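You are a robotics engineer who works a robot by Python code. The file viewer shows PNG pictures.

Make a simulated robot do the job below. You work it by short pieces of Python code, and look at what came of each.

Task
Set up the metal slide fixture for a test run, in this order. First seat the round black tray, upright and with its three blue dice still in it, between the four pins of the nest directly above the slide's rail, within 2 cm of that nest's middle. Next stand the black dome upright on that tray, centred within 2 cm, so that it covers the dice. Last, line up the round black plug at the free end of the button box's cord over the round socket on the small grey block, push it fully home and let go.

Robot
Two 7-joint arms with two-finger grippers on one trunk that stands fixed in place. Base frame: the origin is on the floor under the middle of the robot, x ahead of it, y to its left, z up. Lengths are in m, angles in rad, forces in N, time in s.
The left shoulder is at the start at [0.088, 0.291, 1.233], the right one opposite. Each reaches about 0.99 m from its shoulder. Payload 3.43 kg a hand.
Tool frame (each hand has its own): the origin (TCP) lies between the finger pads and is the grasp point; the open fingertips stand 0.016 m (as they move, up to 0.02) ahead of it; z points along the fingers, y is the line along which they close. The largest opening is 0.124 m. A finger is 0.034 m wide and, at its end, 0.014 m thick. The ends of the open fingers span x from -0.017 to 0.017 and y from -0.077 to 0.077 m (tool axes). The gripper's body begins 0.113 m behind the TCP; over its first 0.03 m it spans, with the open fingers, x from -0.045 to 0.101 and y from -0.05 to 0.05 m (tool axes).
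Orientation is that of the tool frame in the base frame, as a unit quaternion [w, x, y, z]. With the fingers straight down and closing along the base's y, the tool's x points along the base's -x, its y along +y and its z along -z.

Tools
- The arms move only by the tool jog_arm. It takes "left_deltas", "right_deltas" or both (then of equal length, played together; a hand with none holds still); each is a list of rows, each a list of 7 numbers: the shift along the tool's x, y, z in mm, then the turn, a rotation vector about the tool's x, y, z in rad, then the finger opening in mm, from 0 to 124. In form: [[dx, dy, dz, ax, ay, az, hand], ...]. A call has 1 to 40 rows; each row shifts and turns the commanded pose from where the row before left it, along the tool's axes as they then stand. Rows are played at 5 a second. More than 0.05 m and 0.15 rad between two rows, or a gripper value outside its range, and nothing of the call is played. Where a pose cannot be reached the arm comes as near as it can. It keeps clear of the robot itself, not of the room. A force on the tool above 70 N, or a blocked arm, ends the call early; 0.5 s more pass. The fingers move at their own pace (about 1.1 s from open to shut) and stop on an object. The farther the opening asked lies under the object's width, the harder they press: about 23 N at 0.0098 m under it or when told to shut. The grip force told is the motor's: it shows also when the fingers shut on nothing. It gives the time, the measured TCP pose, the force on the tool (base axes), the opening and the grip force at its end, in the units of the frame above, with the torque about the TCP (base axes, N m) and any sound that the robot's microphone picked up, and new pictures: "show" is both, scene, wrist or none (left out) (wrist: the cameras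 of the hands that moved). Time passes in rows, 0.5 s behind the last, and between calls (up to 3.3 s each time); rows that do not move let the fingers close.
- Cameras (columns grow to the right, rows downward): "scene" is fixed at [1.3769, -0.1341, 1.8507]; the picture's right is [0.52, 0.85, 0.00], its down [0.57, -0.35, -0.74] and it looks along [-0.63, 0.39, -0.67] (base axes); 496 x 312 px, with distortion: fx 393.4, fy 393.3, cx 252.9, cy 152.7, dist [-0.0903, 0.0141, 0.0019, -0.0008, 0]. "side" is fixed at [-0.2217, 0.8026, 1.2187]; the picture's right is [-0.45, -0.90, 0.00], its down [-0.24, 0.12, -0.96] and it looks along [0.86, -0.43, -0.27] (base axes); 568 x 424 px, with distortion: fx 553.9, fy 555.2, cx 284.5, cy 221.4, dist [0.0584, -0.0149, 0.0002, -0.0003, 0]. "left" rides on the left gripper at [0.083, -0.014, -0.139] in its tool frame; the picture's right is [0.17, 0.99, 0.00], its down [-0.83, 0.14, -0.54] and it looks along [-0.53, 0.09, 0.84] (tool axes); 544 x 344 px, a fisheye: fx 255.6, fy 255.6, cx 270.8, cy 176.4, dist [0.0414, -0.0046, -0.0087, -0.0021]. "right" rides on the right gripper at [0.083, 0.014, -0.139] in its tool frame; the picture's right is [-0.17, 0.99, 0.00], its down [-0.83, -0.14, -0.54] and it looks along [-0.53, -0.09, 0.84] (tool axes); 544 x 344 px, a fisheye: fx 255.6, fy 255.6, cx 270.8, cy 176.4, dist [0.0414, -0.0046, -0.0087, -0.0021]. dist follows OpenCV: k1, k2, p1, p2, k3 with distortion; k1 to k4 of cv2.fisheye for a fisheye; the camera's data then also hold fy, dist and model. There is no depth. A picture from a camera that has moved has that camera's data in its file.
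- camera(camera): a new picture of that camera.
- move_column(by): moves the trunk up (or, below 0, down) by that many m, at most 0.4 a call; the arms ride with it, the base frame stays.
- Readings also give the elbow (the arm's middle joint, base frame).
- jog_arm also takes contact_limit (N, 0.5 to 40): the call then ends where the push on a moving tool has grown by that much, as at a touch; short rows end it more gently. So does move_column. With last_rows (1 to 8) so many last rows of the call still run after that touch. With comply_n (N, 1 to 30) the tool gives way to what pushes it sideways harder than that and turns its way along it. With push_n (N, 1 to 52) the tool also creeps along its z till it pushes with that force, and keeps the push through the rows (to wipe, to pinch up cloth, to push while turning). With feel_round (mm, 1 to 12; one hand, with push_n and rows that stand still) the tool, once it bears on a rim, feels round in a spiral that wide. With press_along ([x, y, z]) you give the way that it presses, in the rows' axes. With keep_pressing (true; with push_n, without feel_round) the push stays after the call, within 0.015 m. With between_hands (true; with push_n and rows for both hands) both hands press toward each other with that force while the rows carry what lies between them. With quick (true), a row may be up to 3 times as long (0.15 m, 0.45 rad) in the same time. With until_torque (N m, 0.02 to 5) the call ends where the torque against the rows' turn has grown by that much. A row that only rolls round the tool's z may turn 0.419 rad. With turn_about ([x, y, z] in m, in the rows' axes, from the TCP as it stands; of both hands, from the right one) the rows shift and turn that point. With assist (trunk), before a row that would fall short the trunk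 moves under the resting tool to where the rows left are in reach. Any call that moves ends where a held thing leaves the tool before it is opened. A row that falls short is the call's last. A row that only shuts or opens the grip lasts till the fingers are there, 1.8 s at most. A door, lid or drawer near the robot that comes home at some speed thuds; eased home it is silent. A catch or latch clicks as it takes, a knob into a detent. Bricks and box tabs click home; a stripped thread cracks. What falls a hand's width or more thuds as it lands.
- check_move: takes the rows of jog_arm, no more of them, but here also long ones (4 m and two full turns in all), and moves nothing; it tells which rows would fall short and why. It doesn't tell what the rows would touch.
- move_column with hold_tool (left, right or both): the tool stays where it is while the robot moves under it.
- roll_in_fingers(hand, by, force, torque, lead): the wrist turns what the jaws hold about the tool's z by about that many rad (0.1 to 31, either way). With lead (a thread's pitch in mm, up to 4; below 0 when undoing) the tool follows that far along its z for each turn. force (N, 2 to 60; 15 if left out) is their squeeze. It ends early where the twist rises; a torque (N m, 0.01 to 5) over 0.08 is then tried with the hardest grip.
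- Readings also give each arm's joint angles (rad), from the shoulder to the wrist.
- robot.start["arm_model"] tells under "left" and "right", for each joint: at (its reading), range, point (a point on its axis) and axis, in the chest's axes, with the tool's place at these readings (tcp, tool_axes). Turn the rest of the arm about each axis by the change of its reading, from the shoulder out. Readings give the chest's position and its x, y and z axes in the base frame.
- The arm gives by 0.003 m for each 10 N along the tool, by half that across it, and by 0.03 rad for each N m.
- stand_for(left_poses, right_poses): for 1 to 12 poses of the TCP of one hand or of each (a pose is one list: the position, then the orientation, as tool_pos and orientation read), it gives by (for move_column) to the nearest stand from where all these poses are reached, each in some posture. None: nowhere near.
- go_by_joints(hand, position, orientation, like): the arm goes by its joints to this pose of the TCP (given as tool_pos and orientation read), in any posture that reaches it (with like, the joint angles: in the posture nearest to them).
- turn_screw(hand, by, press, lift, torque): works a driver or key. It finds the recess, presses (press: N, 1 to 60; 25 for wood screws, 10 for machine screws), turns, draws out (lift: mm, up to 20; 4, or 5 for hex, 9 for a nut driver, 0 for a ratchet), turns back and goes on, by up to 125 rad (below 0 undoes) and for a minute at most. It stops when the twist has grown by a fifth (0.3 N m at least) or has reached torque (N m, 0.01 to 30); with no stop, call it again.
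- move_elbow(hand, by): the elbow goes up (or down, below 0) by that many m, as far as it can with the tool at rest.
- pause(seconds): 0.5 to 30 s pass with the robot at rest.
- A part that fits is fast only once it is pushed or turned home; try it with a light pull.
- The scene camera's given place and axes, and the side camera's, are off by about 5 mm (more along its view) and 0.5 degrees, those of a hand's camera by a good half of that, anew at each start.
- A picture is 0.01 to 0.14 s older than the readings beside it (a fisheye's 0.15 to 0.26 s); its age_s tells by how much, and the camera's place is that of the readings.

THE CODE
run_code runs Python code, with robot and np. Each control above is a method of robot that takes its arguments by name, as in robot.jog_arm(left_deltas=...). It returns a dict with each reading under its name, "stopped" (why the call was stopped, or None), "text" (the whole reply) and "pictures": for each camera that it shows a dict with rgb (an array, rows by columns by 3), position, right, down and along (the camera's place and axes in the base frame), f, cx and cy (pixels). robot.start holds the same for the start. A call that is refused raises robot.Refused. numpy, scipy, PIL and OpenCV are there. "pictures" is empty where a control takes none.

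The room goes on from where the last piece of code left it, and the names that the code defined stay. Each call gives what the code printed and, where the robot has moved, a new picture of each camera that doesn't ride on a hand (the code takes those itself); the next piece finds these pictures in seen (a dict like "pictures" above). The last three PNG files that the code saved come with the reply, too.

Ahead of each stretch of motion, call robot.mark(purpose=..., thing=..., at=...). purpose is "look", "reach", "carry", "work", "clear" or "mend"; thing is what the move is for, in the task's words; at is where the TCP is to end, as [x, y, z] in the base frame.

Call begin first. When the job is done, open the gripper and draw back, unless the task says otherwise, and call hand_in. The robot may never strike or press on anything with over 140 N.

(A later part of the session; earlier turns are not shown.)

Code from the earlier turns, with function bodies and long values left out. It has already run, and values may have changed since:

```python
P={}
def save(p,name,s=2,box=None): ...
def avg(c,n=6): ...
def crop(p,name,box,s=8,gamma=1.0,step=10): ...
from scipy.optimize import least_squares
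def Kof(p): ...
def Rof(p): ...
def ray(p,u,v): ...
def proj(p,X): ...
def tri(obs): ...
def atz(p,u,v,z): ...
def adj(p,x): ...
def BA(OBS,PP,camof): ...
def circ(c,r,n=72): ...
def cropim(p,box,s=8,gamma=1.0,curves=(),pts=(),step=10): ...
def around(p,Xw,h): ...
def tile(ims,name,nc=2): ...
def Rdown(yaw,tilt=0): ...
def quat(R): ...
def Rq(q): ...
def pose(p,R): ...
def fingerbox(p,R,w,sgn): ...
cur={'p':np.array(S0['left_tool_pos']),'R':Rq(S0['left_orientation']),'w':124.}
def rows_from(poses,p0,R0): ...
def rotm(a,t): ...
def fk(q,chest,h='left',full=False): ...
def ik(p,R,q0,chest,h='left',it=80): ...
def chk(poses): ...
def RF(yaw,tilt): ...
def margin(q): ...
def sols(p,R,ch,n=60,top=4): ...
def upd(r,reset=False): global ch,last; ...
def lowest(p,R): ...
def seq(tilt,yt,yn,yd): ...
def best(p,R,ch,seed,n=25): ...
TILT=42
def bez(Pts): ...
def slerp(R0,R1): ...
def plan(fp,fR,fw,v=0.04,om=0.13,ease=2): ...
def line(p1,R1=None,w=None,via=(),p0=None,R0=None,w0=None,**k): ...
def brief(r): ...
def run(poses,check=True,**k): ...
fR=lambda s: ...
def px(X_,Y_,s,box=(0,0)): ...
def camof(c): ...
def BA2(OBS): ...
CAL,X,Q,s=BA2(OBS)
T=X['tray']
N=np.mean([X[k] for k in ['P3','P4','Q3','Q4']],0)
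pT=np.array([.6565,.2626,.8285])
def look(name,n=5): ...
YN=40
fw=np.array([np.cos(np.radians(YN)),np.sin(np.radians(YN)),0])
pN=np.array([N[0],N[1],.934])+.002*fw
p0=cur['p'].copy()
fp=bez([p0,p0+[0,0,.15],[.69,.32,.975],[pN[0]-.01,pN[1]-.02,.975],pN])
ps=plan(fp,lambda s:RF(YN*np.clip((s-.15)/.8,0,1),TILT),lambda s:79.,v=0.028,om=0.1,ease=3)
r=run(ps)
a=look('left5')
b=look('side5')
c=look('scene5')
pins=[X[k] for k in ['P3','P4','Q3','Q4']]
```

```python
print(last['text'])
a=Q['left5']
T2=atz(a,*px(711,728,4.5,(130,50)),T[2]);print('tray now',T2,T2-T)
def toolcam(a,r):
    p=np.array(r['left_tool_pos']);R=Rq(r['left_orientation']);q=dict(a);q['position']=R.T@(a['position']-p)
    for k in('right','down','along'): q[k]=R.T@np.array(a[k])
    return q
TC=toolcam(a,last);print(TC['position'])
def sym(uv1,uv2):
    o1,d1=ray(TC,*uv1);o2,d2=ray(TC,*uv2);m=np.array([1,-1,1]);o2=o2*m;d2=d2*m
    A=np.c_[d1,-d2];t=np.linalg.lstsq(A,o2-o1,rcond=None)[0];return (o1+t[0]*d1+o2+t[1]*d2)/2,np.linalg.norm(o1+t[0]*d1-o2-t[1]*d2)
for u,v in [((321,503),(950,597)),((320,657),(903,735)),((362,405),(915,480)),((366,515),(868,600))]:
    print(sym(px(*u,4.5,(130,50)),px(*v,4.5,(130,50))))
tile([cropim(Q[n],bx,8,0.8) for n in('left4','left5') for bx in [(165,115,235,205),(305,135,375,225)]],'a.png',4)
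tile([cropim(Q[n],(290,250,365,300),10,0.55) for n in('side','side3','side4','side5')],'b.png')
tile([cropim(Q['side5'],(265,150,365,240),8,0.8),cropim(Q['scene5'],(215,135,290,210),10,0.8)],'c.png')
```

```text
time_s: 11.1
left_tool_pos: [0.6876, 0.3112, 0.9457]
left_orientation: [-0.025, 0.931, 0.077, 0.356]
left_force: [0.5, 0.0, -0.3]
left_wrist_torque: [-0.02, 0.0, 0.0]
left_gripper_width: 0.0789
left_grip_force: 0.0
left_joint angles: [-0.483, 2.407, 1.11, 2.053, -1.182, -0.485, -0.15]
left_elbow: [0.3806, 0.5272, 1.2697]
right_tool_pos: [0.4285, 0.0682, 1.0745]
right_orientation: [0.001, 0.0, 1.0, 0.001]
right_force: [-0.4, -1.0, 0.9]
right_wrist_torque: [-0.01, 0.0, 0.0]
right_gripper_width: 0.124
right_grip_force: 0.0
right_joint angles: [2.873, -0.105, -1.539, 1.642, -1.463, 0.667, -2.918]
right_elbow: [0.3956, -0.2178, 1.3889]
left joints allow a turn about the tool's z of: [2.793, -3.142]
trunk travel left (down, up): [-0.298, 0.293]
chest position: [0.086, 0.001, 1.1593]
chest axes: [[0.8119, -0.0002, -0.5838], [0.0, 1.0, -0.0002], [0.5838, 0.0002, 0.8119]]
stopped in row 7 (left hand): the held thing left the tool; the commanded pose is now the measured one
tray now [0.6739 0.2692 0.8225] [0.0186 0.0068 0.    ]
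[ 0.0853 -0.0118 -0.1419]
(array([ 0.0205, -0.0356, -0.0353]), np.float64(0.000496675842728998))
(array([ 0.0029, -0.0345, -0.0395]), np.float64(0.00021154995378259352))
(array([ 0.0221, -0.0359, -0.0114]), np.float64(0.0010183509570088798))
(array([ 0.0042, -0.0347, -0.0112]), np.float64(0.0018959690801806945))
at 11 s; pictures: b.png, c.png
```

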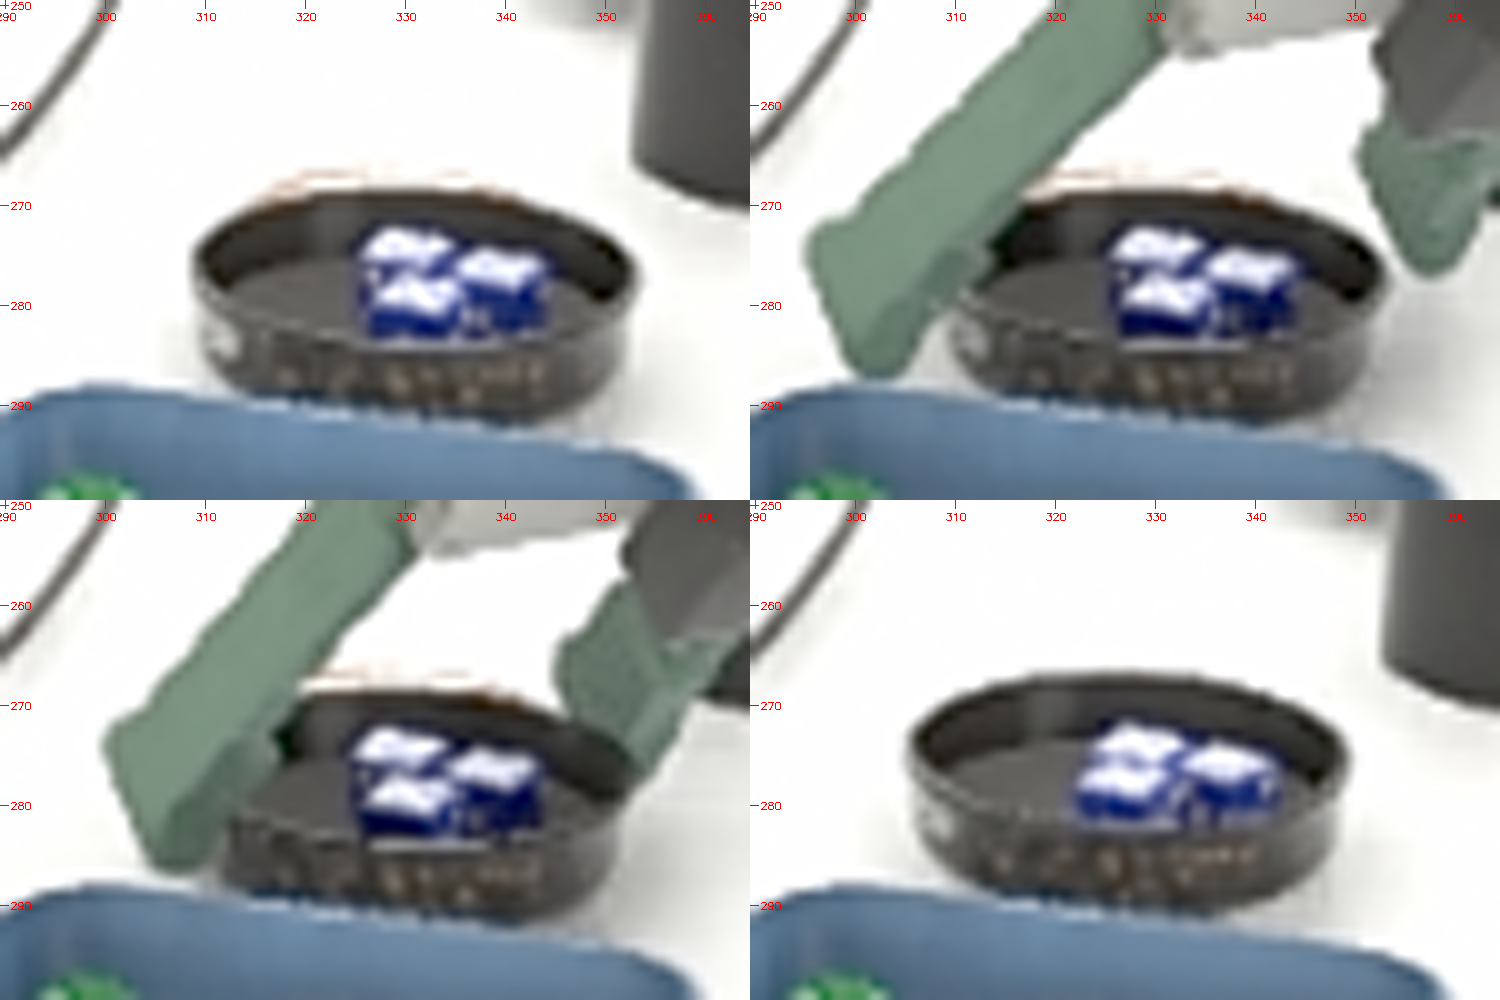

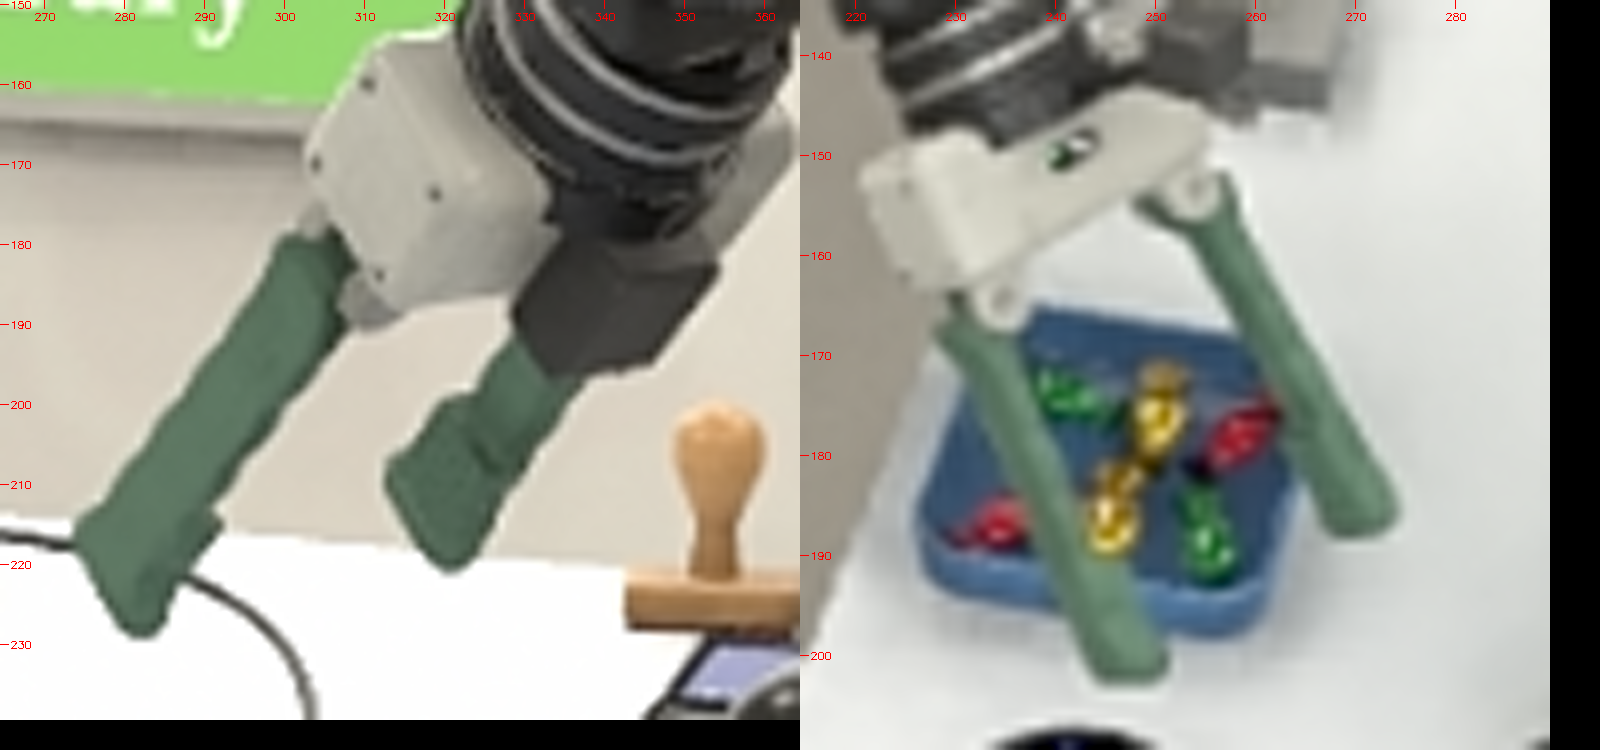

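```python
r5=last
def padbox(p,R,w,sgn,hx=.010,z0=-.022,z1=.016):
    y=sgn*w/2
    return np.array([np.array(p)+R@np.array(v) for v in [(-hx,y,z0),(-hx,y,z1),(hx,y,z1),(hx,y,z0),(-hx,y,z0)]])
p4=np.array([0.659,0.2624,0.8269]);R4=Rq([0.001,0.933,0.0,0.36]);p5=np.array(r5['left_tool_pos']);R5=Rq(r5['left_orientation'])
c4=[padbox(p4,R4,.0889,1),padbox(p4,R4,.0889,-1),circ(T+[.001,0,0],.0445)];c5=[padbox(p5,R5,.0789,1),padbox(p5,R5,.0789,-1)]
cp=[T+[.001,.0445,0],T+[.001,-.0445,0]]
tile([cropim(Q['side4'],(290,250,365,300),18,0.55,c4,cp),cropim(Q['side5'],(265,190,340,235),18,0.7,c5)],'a.png',1)
tile([cropim(Q[n],bx,8,0.8,cc,cp) for n,cc in(('left4',c4),('left5',c5)) for bx in [(165,120,235,200),(305,140,375,220)]],'b.png',2)
```

```text
at 11 s; pictures: a.png, b.png
```

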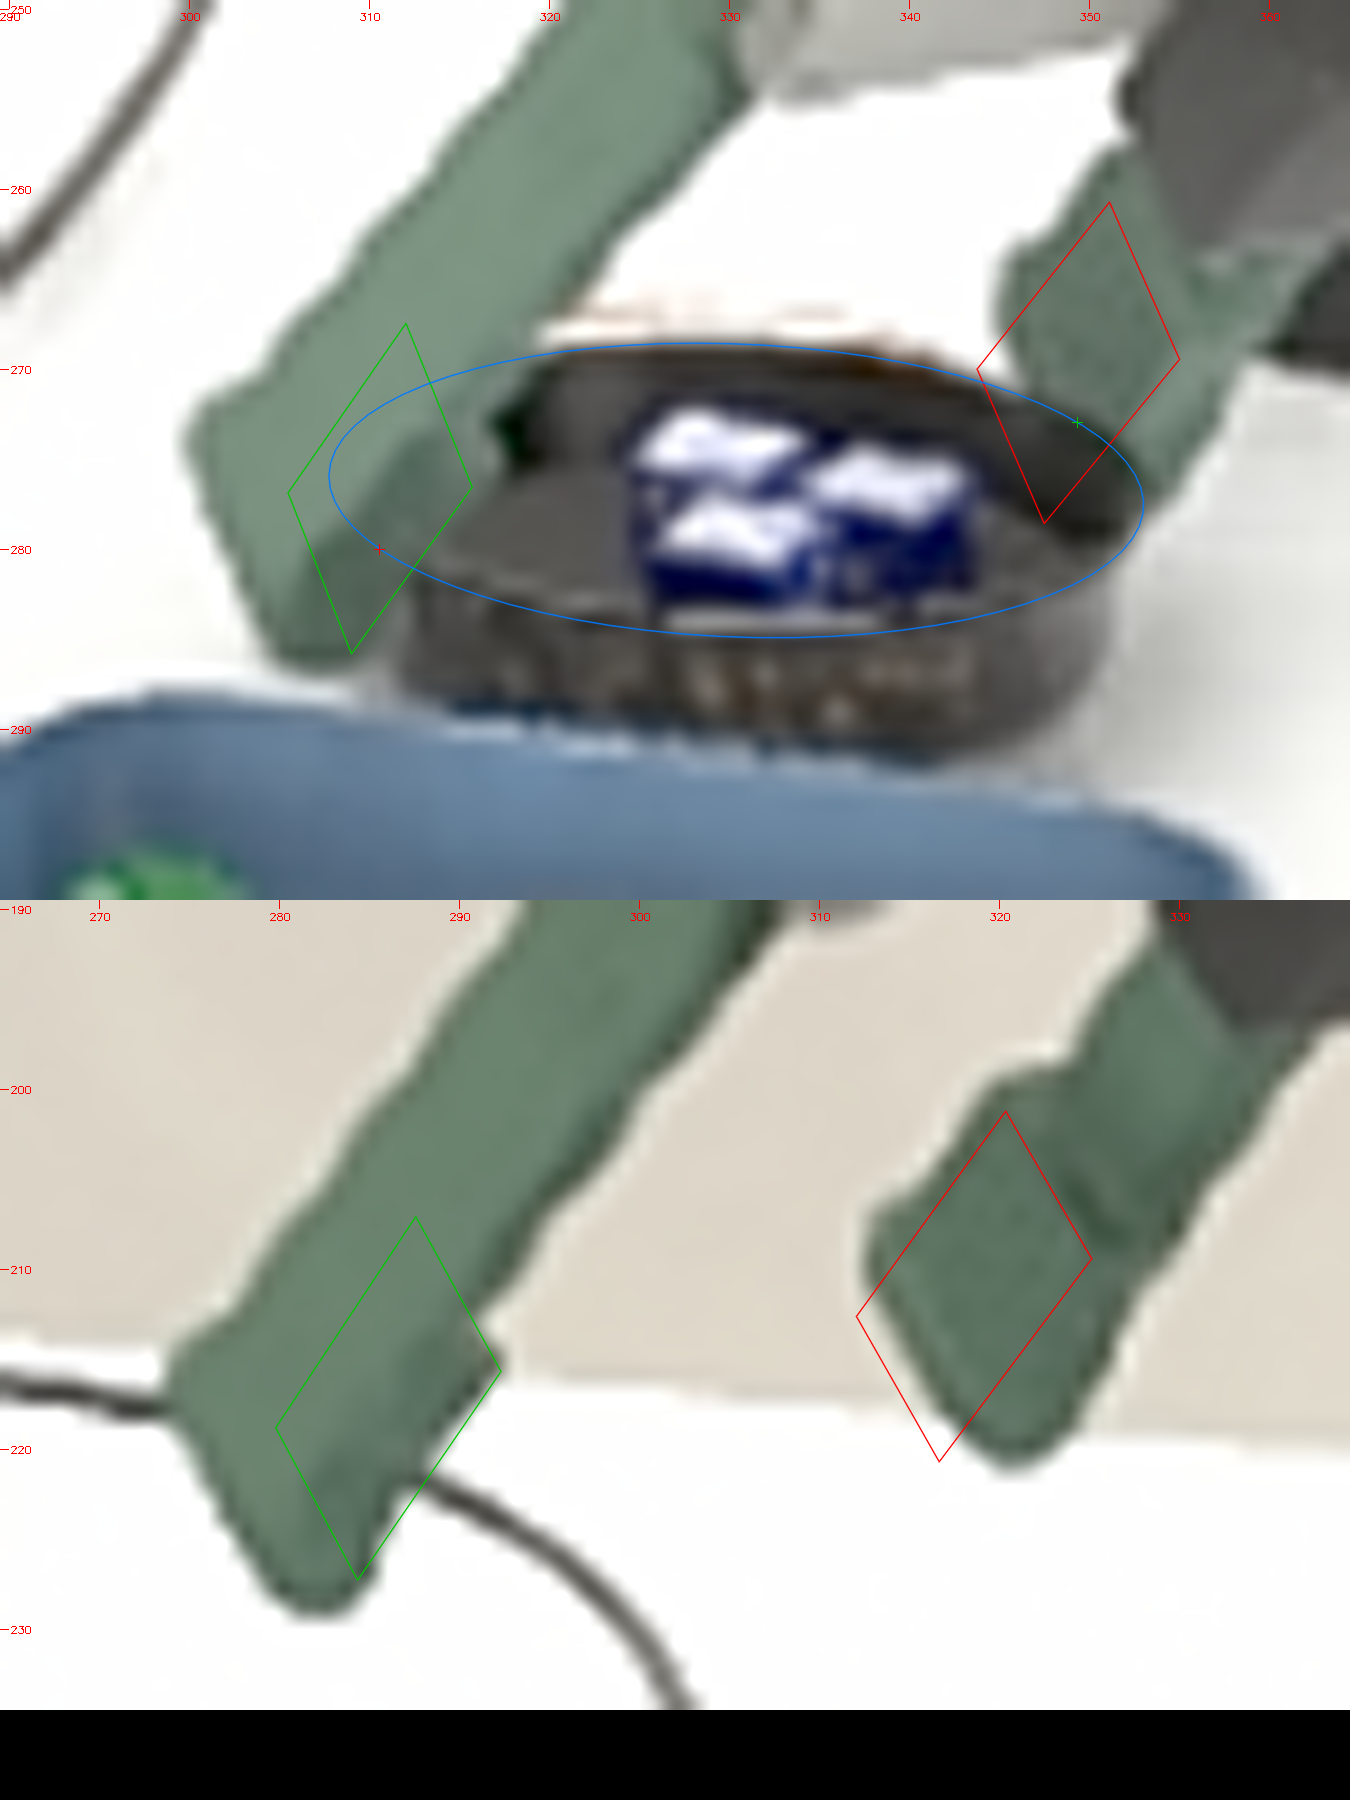

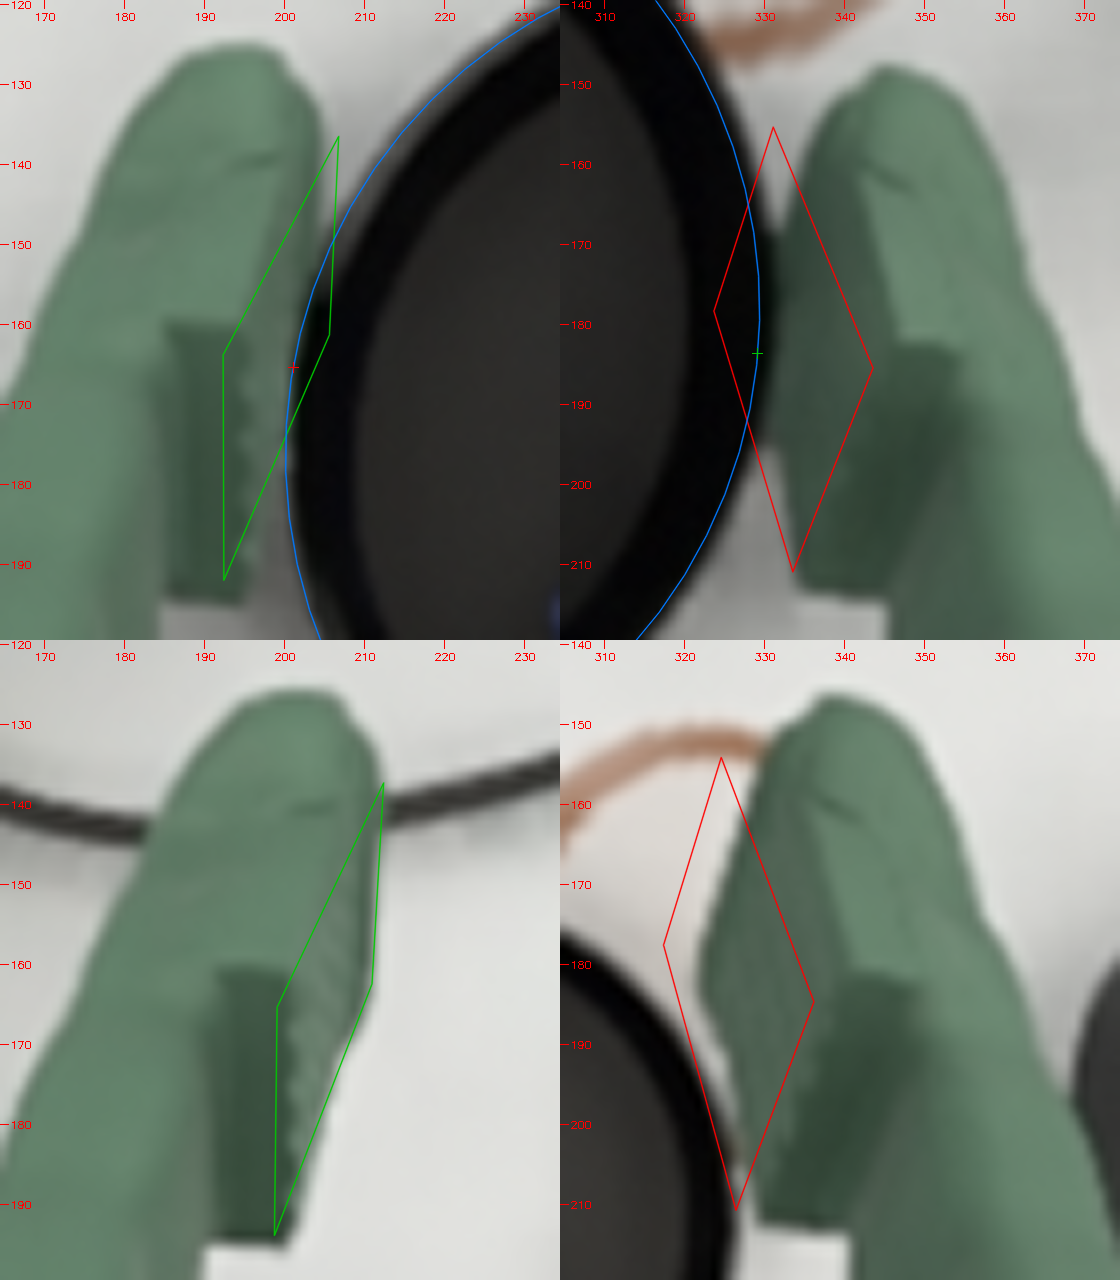

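```python
YT=8
print(atz(Q['side5'],327.3,274.9,T[2]))
T2=np.array([.6735,.2692,.8225])
robot.mark(purpose='mend',thing='round black tray',at=[.6735,.2692,.8235])
pT=np.array([.6725,.2692,.832])
r=run(line(pT,RF(YT,TILT),110.,via=[[.6725,.2692,.92],[.6725,.2692,.88]],v=0.028))
a=look('left6');b=look('side6')
p=np.array(r['left_tool_pos']);R=Rq(r['left_orientation'])
cc=[circ(T2,0.0445),padbox(p,R,.11,1),padbox(p,R,.11,-1)]
tile([cropim(a,(130,70,400,290),3,0.7,cc,[T2,p],step=20),cropim(b,around(b,T2,45),7,0.7,cc)],'a.png')
```

```text
[0.666  0.2635 0.8225]
rows 7 err mm [ 0.8  0.  -0.3] rot [-0.0017 -0.0013 -0.0009]
{'stopped': None, 'time_s': 13.0, 'left_tool_pos': [0.6733, 0.2692, 0.8317], 'left_orientation': [-0.024, 0.931, 0.065, 0.358], 'left_force': [-0.5, 0.6, 0.8], 'left_wrist_torque': [0.01, 0.01, -0.02], 'left_gripper_width': 0.1099, 'left_grip_force': 0.0, 'left_joint angles': [-0.745, 2.512, 1.096, 2.028, -1.112, -0.735, -0.099], 'left_elbow': [0.4257, 0.492, 1.1987], "left joints allow a turn about the tool's z of": [2.793, -3.142]}
at 13 s; pictures: scene, side, a.png
```

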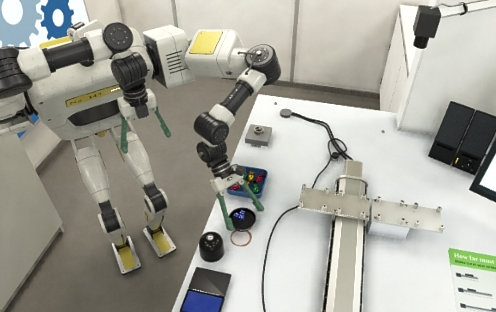

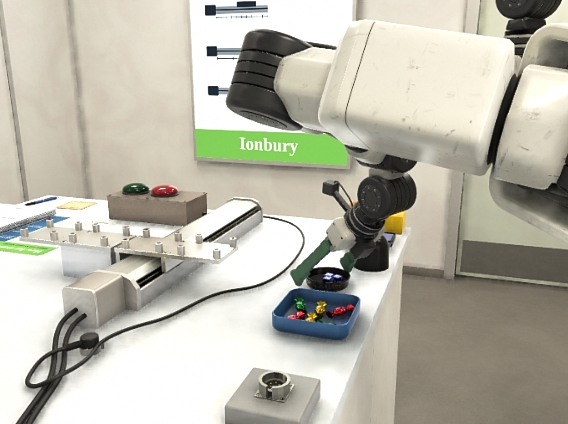

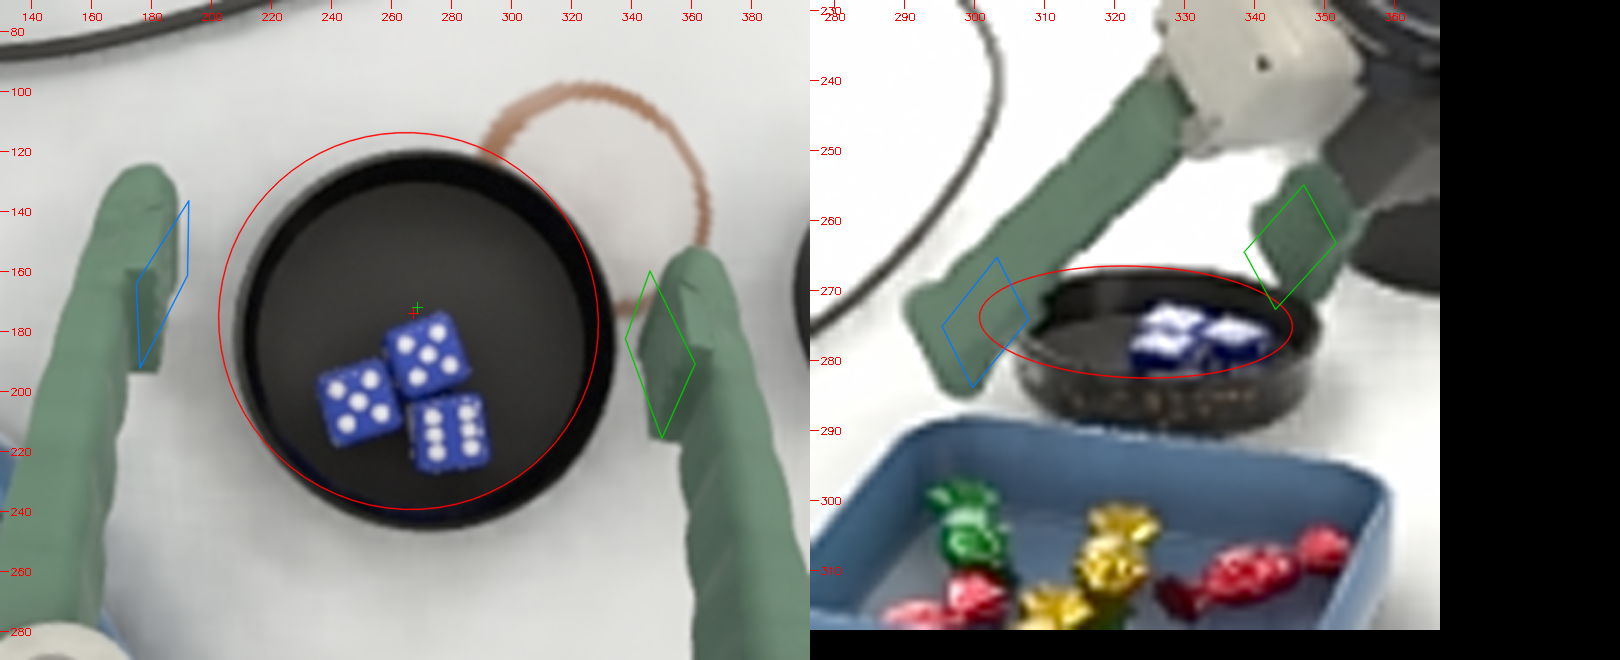

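```python
rr=robot.camera(camera='left');print(rr['text'][:600],rr['pictures']['left']['age_s'])
a=look('left7');b=look('side7');c=look('scene7')
def fitdark(a,C,z,r0,r1,thr=110,n=120,angs=None):
    from scipy.ndimage import map_coordinates
    g=np.asarray(a['rgb'],float).mean(2);out=[]
    for t in (np.linspace(0,2*np.pi,n,endpoint=False) if angs is None else angs):
        rs=np.linspace(r0,r1,120);pts=np.c_[C[0]+rs*np.cos(t),C[1]+rs*np.sin(t),np.full(120,z)]
        uv=proj(a,pts);v=map_coordinates(g,[uv[:,1],uv[:,0]],order=1)
        i=np.where((v[:-1]<thr)&(v[1:]>=thr))[0]
        if len(i): out.append(pts[i[0]])
    out=np.array(out)
    s=least_squares(lambda x:np.hypot(out[:,0]-x[0],out[:,1]-x[1])-x[2],[C[0],C[1],(r0+r1)/2],loss='cauchy',f_scale=0.0005)
    return s.x,len(out),np.median(np.abs(s.fun))
for n in('left2','left3','left4'): print(n,fitdark(Q[n],T,.8225,.037,.052))
for n in('left5','left6','left7'): print(n,fitdark(Q[n],[.670,.266],.8225,.037,.052),P[n]['position'],P[n]['along'])
tile([cropim(a,(130,70,400,290),3,0.7,cc,[T2,p],step=20),cropim(c,around(c,T2,35),9,0.7,cc)],'a.png')
```

```text
taken 0.223
left2 (array([0.656 , 0.2619, 0.0453]), 118, np.float64(0.0001525639357520328))
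left3 (array([0.6555, 0.2615, 0.0455]), 118, np.float64(0.00019011799600589935))
left4 (array([0.6564, 0.2616, 0.0459]), 93, np.float64(0.0001539581527190484))
left5 (array([0.6741, 0.2681, 0.0459]), 112, np.float64(0.00011788821883620612)) [0.6557 0.3205 1.1053] [ 0.1797 -0.0717 -0.9811]
left6 (array([0.6696, 0.2638, 0.0454]), 117, np.float64(0.00017351617575690065)) [0.6425 0.2794 0.9923] [ 0.178  -0.0685 -0.9816]
left7 (array([0.6697, 0.2638, 0.0453]), 117, np.float64(0.0001457493602239554)) [0.6425 0.2794 0.9923] [ 0.178  -0.0685 -0.9816]
at 13 s; pictures: a.png
```

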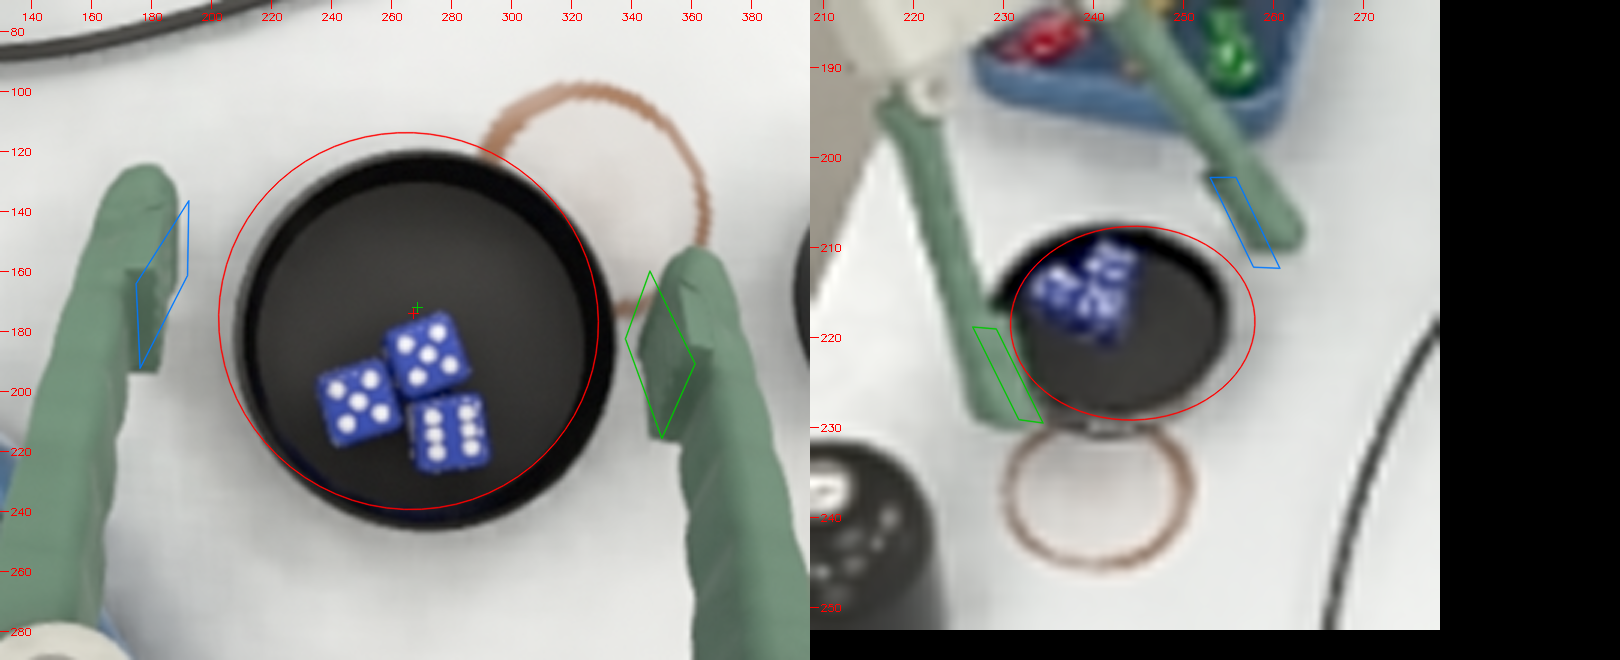

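```python
print(fitdark(Q['scene'],T,.8225,.03,.058,angs=np.radians(np.linspace(60,240,60))),fitdark(Q['scene5'],[.669,.264],.8225,.03,.058,angs=np.radians(np.linspace(60,240,60))))
T2=np.array([.669,.264,.8225])
p0=cur['p'].copy()
ps=[(np.array(q),cur['R'],98.) for q in ([.6695,.2643,.827],[.6695,.2643,.824],[.6695,.2643,.8225],[.6695,.2643,.821])]
r=run(ps,contact_limit=3)
```

```text
(array([0.6561, 0.2617, 0.0437]), 60, np.float64(0.0002340839453012361)) (array([0.6678, 0.2633, 0.0437]), 60, np.float64(0.00011863218496456149))
rows 4 err mm [-0.7 -0.5  2. ] rot [ 0.0014 -0.0029  0.0023]
{'stopped': None, 'time_s': 14.0, 'left_tool_pos': [0.6688, 0.2638, 0.823], 'left_orientation': [-0.026, 0.931, 0.066, 0.359], 'left_force': [0.5, -0.6, 2.1], 'left_wrist_torque': [0.04, -0.02, -0.07], 'left_gripper_width': 0.0977, 'left_grip_force': 0.0, 'left_joint angles': [-0.763, 2.532, 1.082, 2.03, -1.112, -0.763, -0.075], 'left_elbow': [0.429, 0.4872, 1.1923], "left joints allow a turn about the tool's z of": [2.793, -3.142]}
at 14 s; pictures: scene, side
```

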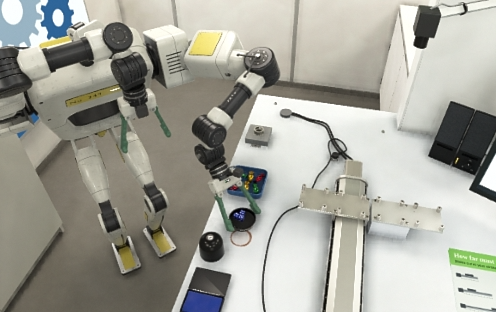

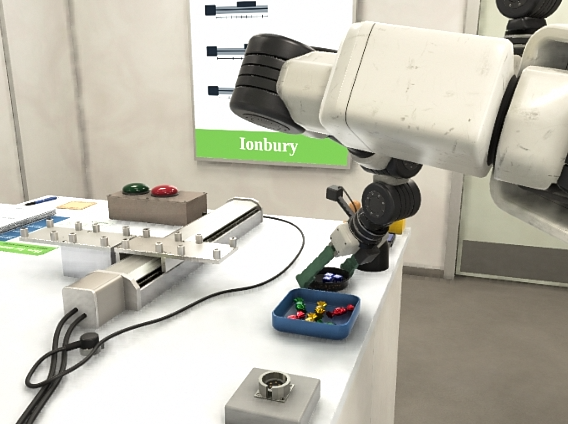

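```python
a=look('left8');print(fitdark(a,T2,.8225,.037,.052))
pT=np.array([.6695,.2643,.8222])
r=run([(pT,cur['R'],76.)]*3)
a=look('left9');b=look('side9');print(fitdark(a,T2,.8225,.037,.052))
p=np.array(r['left_tool_pos']);R=Rq(r['left_orientation']);w=r['left_gripper_width']
cc=[circ(T2,0.0445),padbox(p,R,w,1),padbox(p,R,w,-1)]
tile([cropim(a,(130,70,400,290),3,0.7,cc,[T2,p],step=20),cropim(b,around(b,T2,45),7,0.7)],'a.png')
```

```text
(array([0.6671, 0.2625, 0.0454]), 90, np.float64(8.891462900745273e-05))
rows 3 err mm [-1.  -0.9  1.3] rot [ 0.0014 -0.0029  0.0023]
{'stopped': None, 'time_s': 14.9, 'left_tool_pos': [0.6685, 0.2634, 0.8235], 'left_orientation': [-0.026, 0.931, 0.066, 0.359], 'left_force': [-0.6, 0.2, 1.5], 'left_mean force': [0.19, -0.25, 2.4], 'left_wrist_torque': [0.0, 0.02, 0.0], 'left_gripper_width': 0.0899, 'left_grip_force': 22.8, 'left_joint angles': [-0.761, 2.534, 1.082, 2.032, -1.117, -0.763, -0.068], 'left_elbow': [0.4297, 0.4872, 1.195], 'right_mean force': [0.12, -0.08, -0.21], "left joints allow a turn about the tool's z of": [2.793, -3.142]}
(array([0.6671, 0.2632, 0.0458]), 86, np.float64(8.139727667167904e-05))
at 15 s; pictures: scene, side, a.png
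```

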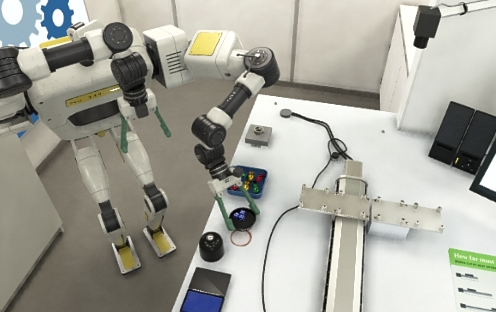

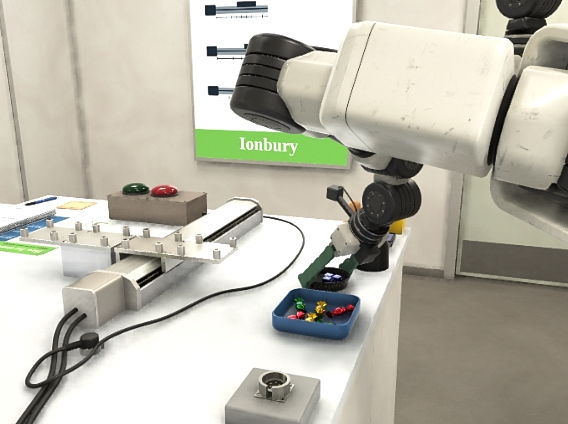

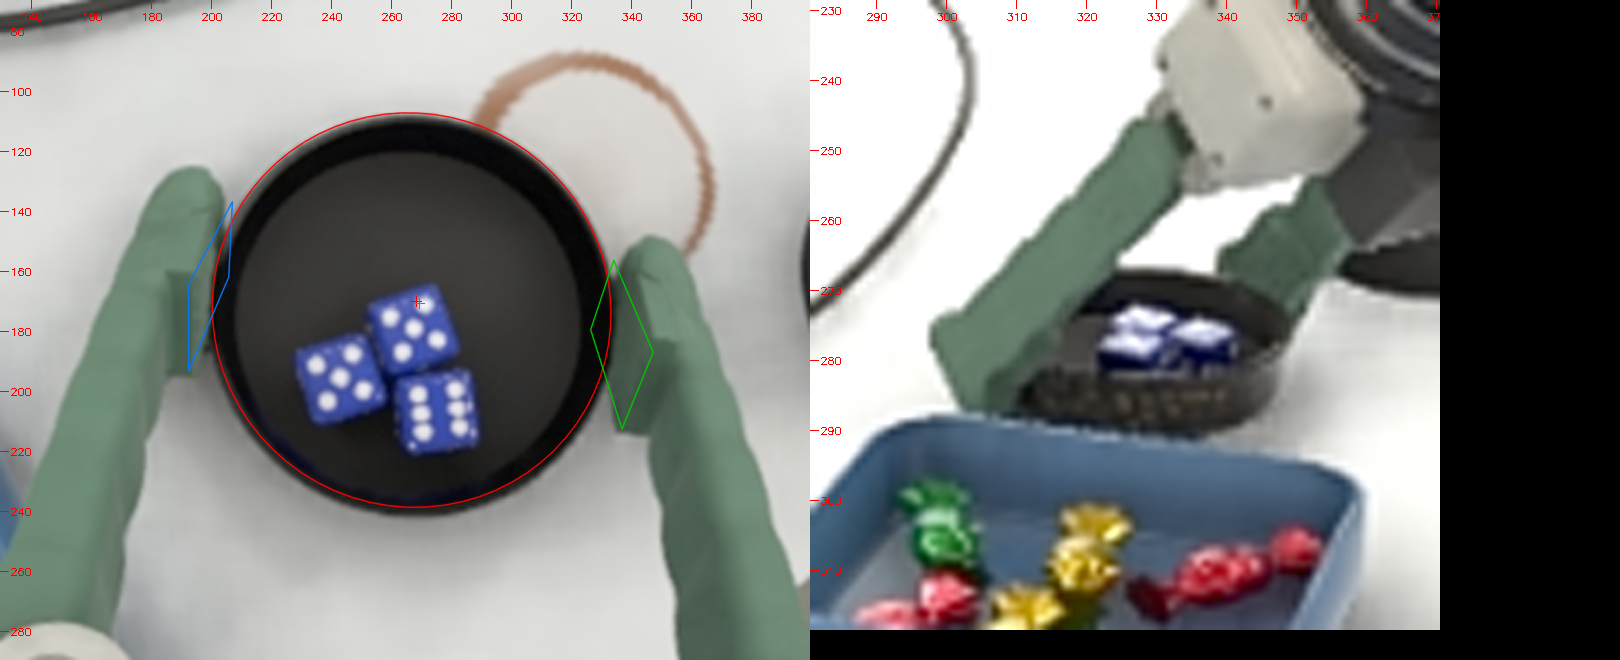

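```python
r9=last
ps=[(pT+[0,0,dz],cur['R'],76.) for dz in (.003,.006,.009,.012,.012)]
r=run(ps)
a=look('left10');b=look('side10')
p=np.array(r['left_tool_pos']);print(fitdark(a,T2,.8225+p[2]-.8235,.037,.052))
tile([cropim(Q['left9'],(160,90,380,260),3,0.7,step=20),cropim(a,(160,90,380,260),3,0.7,step=20),cropim(Q['side9'],(285,240,370,305),7,0.7),cropim(b,(285,240,370,305),7,0.7)],'a.png')
```

```text
rows 5 err mm [0.  0.1 0.7] rot [ 0.0002 -0.0012 -0.0002]
{'stopped': None, 'time_s': 16.0, 'left_tool_pos': [0.6695, 0.2644, 0.8349], 'left_orientation': [-0.025, 0.931, 0.065, 0.358], 'left_force': [-0.3, 0.4, -0.6], 'left_wrist_torque': [0.0, 0.01, 0.01], 'left_gripper_width': 0.0899, 'left_grip_force': 22.8, 'left_joint angles': [-0.735, 2.532, 1.087, 2.042, -1.134, -0.738, -0.056], 'left_elbow': [0.4291, 0.4883, 1.2046], "left joints allow a turn about the tool's z of": [2.967, -3.142]}
(array([0.6671, 0.2648, 0.0455]), 92, np.float64(9.22076287081866e-05))
at 16 s; pictures: scene, side, a.png
```

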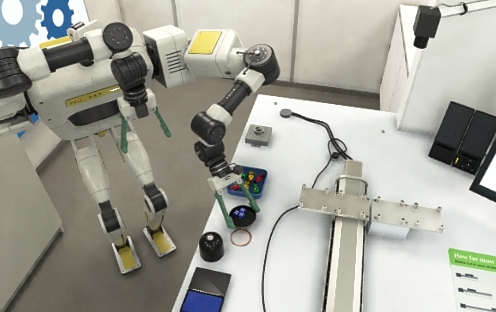

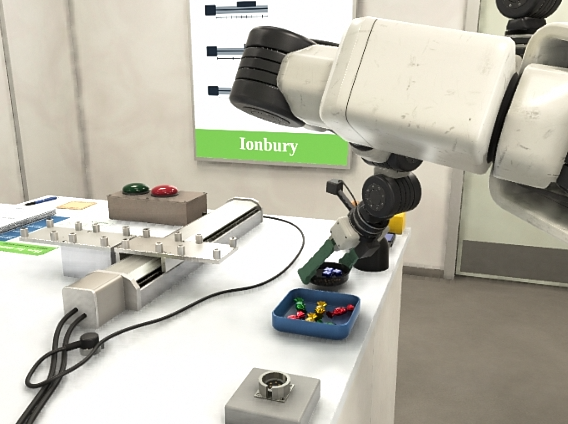

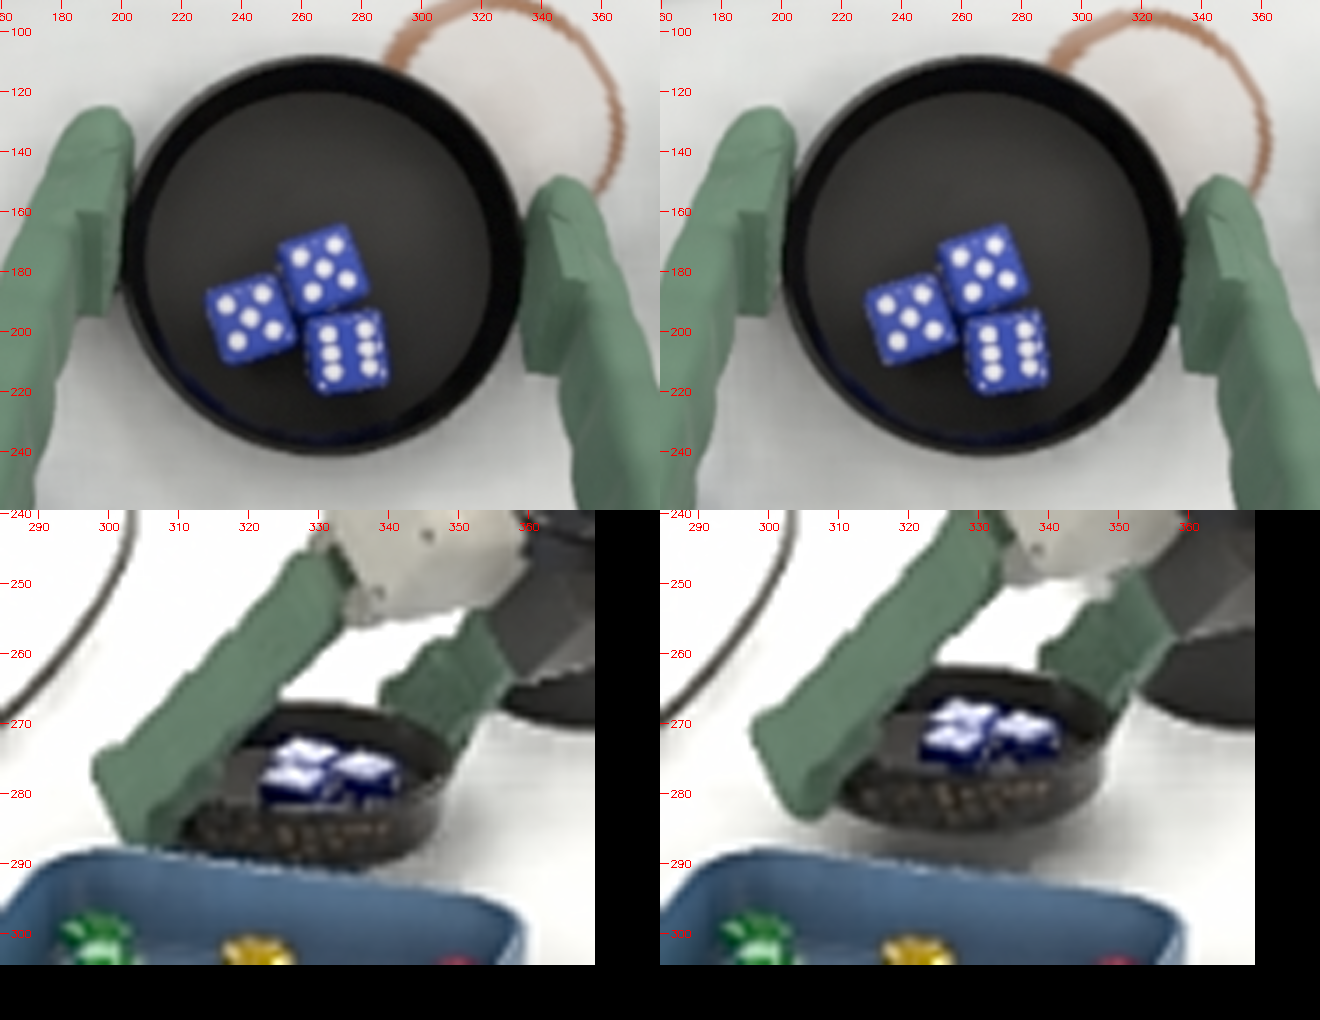

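```python
pN=np.array([N[0],N[1],.928])+.002*fw
p0=cur['p'].copy();fp=bez([p0,p0+[0,0,.12],[.695,.32,.96],[pN[0]-.01,pN[1]-.02,.955],pN])
ps=plan(fp,lambda s:RF(YT+(YN-YT)*np.clip((s-.25)/.7,0,1),TILT),lambda s:76.,v=0.021,om=0.08,ease=4)
print(np.array([p for p,_,_ in ps])[::2])
robot.mark(purpose='carry',thing='round black tray',at=[float(pN[0]),float(pN[1]),0.900])
r=run(ps)
a=look('left11');b=look('side11');c=look('scene11')
tile([cropim(a,(130,50,400,290),4.5,0.9,[],pins,step=20)],'a.png',1)
tile([cropim(b,around(b,N,55),7,0.9,[],pins),cropim(c,around(c,N,40),9,0.9,[],pins)],'b.png')
```

```text
[[0.6695 0.2643 0.8382]
 [0.67   0.2653 0.8583]
 [0.6742 0.2735 0.893 ]
 [0.6869 0.2967 0.9226]
 [0.705  0.3287 0.9383]
 [0.7248 0.3627 0.9459]
 [0.7451 0.3972 0.9493]
 [0.7657 0.4317 0.95  ]
 [0.7863 0.4661 0.9489]
 [0.807  0.5004 0.946 ]
 [0.8275 0.5345 0.9408]
 [0.8415 0.5579 0.934 ]
 [0.8465 0.5669 0.928 ]]
rows 25 err mm [ 1.6853 -1.6671 -0.2   ] rot [ 0.0049 -0.0029 -0.0017]
{'stopped': None, 'time_s': 21.4, 'left_tool_pos': [0.8482, 0.5652, 0.9278], 'left_orientation': [-0.124, 0.877, 0.318, 0.339], 'left_force': [-1.2, 0.2, -0.1], 'left_wrist_torque': [-0.02, 0.01, 0.0], 'left_gripper_width': 0.0899, 'left_grip_force': 22.8, 'left_joint angles': [-0.682, 2.492, 1.077, 1.045, -1.045, -0.311, -0.49], 'left_elbow': [0.4173, 0.5016, 1.218], "left joints allow a turn about the tool's z of": [2.618, -4.014]}
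at 21 s; pictures: scene, side, a.png, b.png
```

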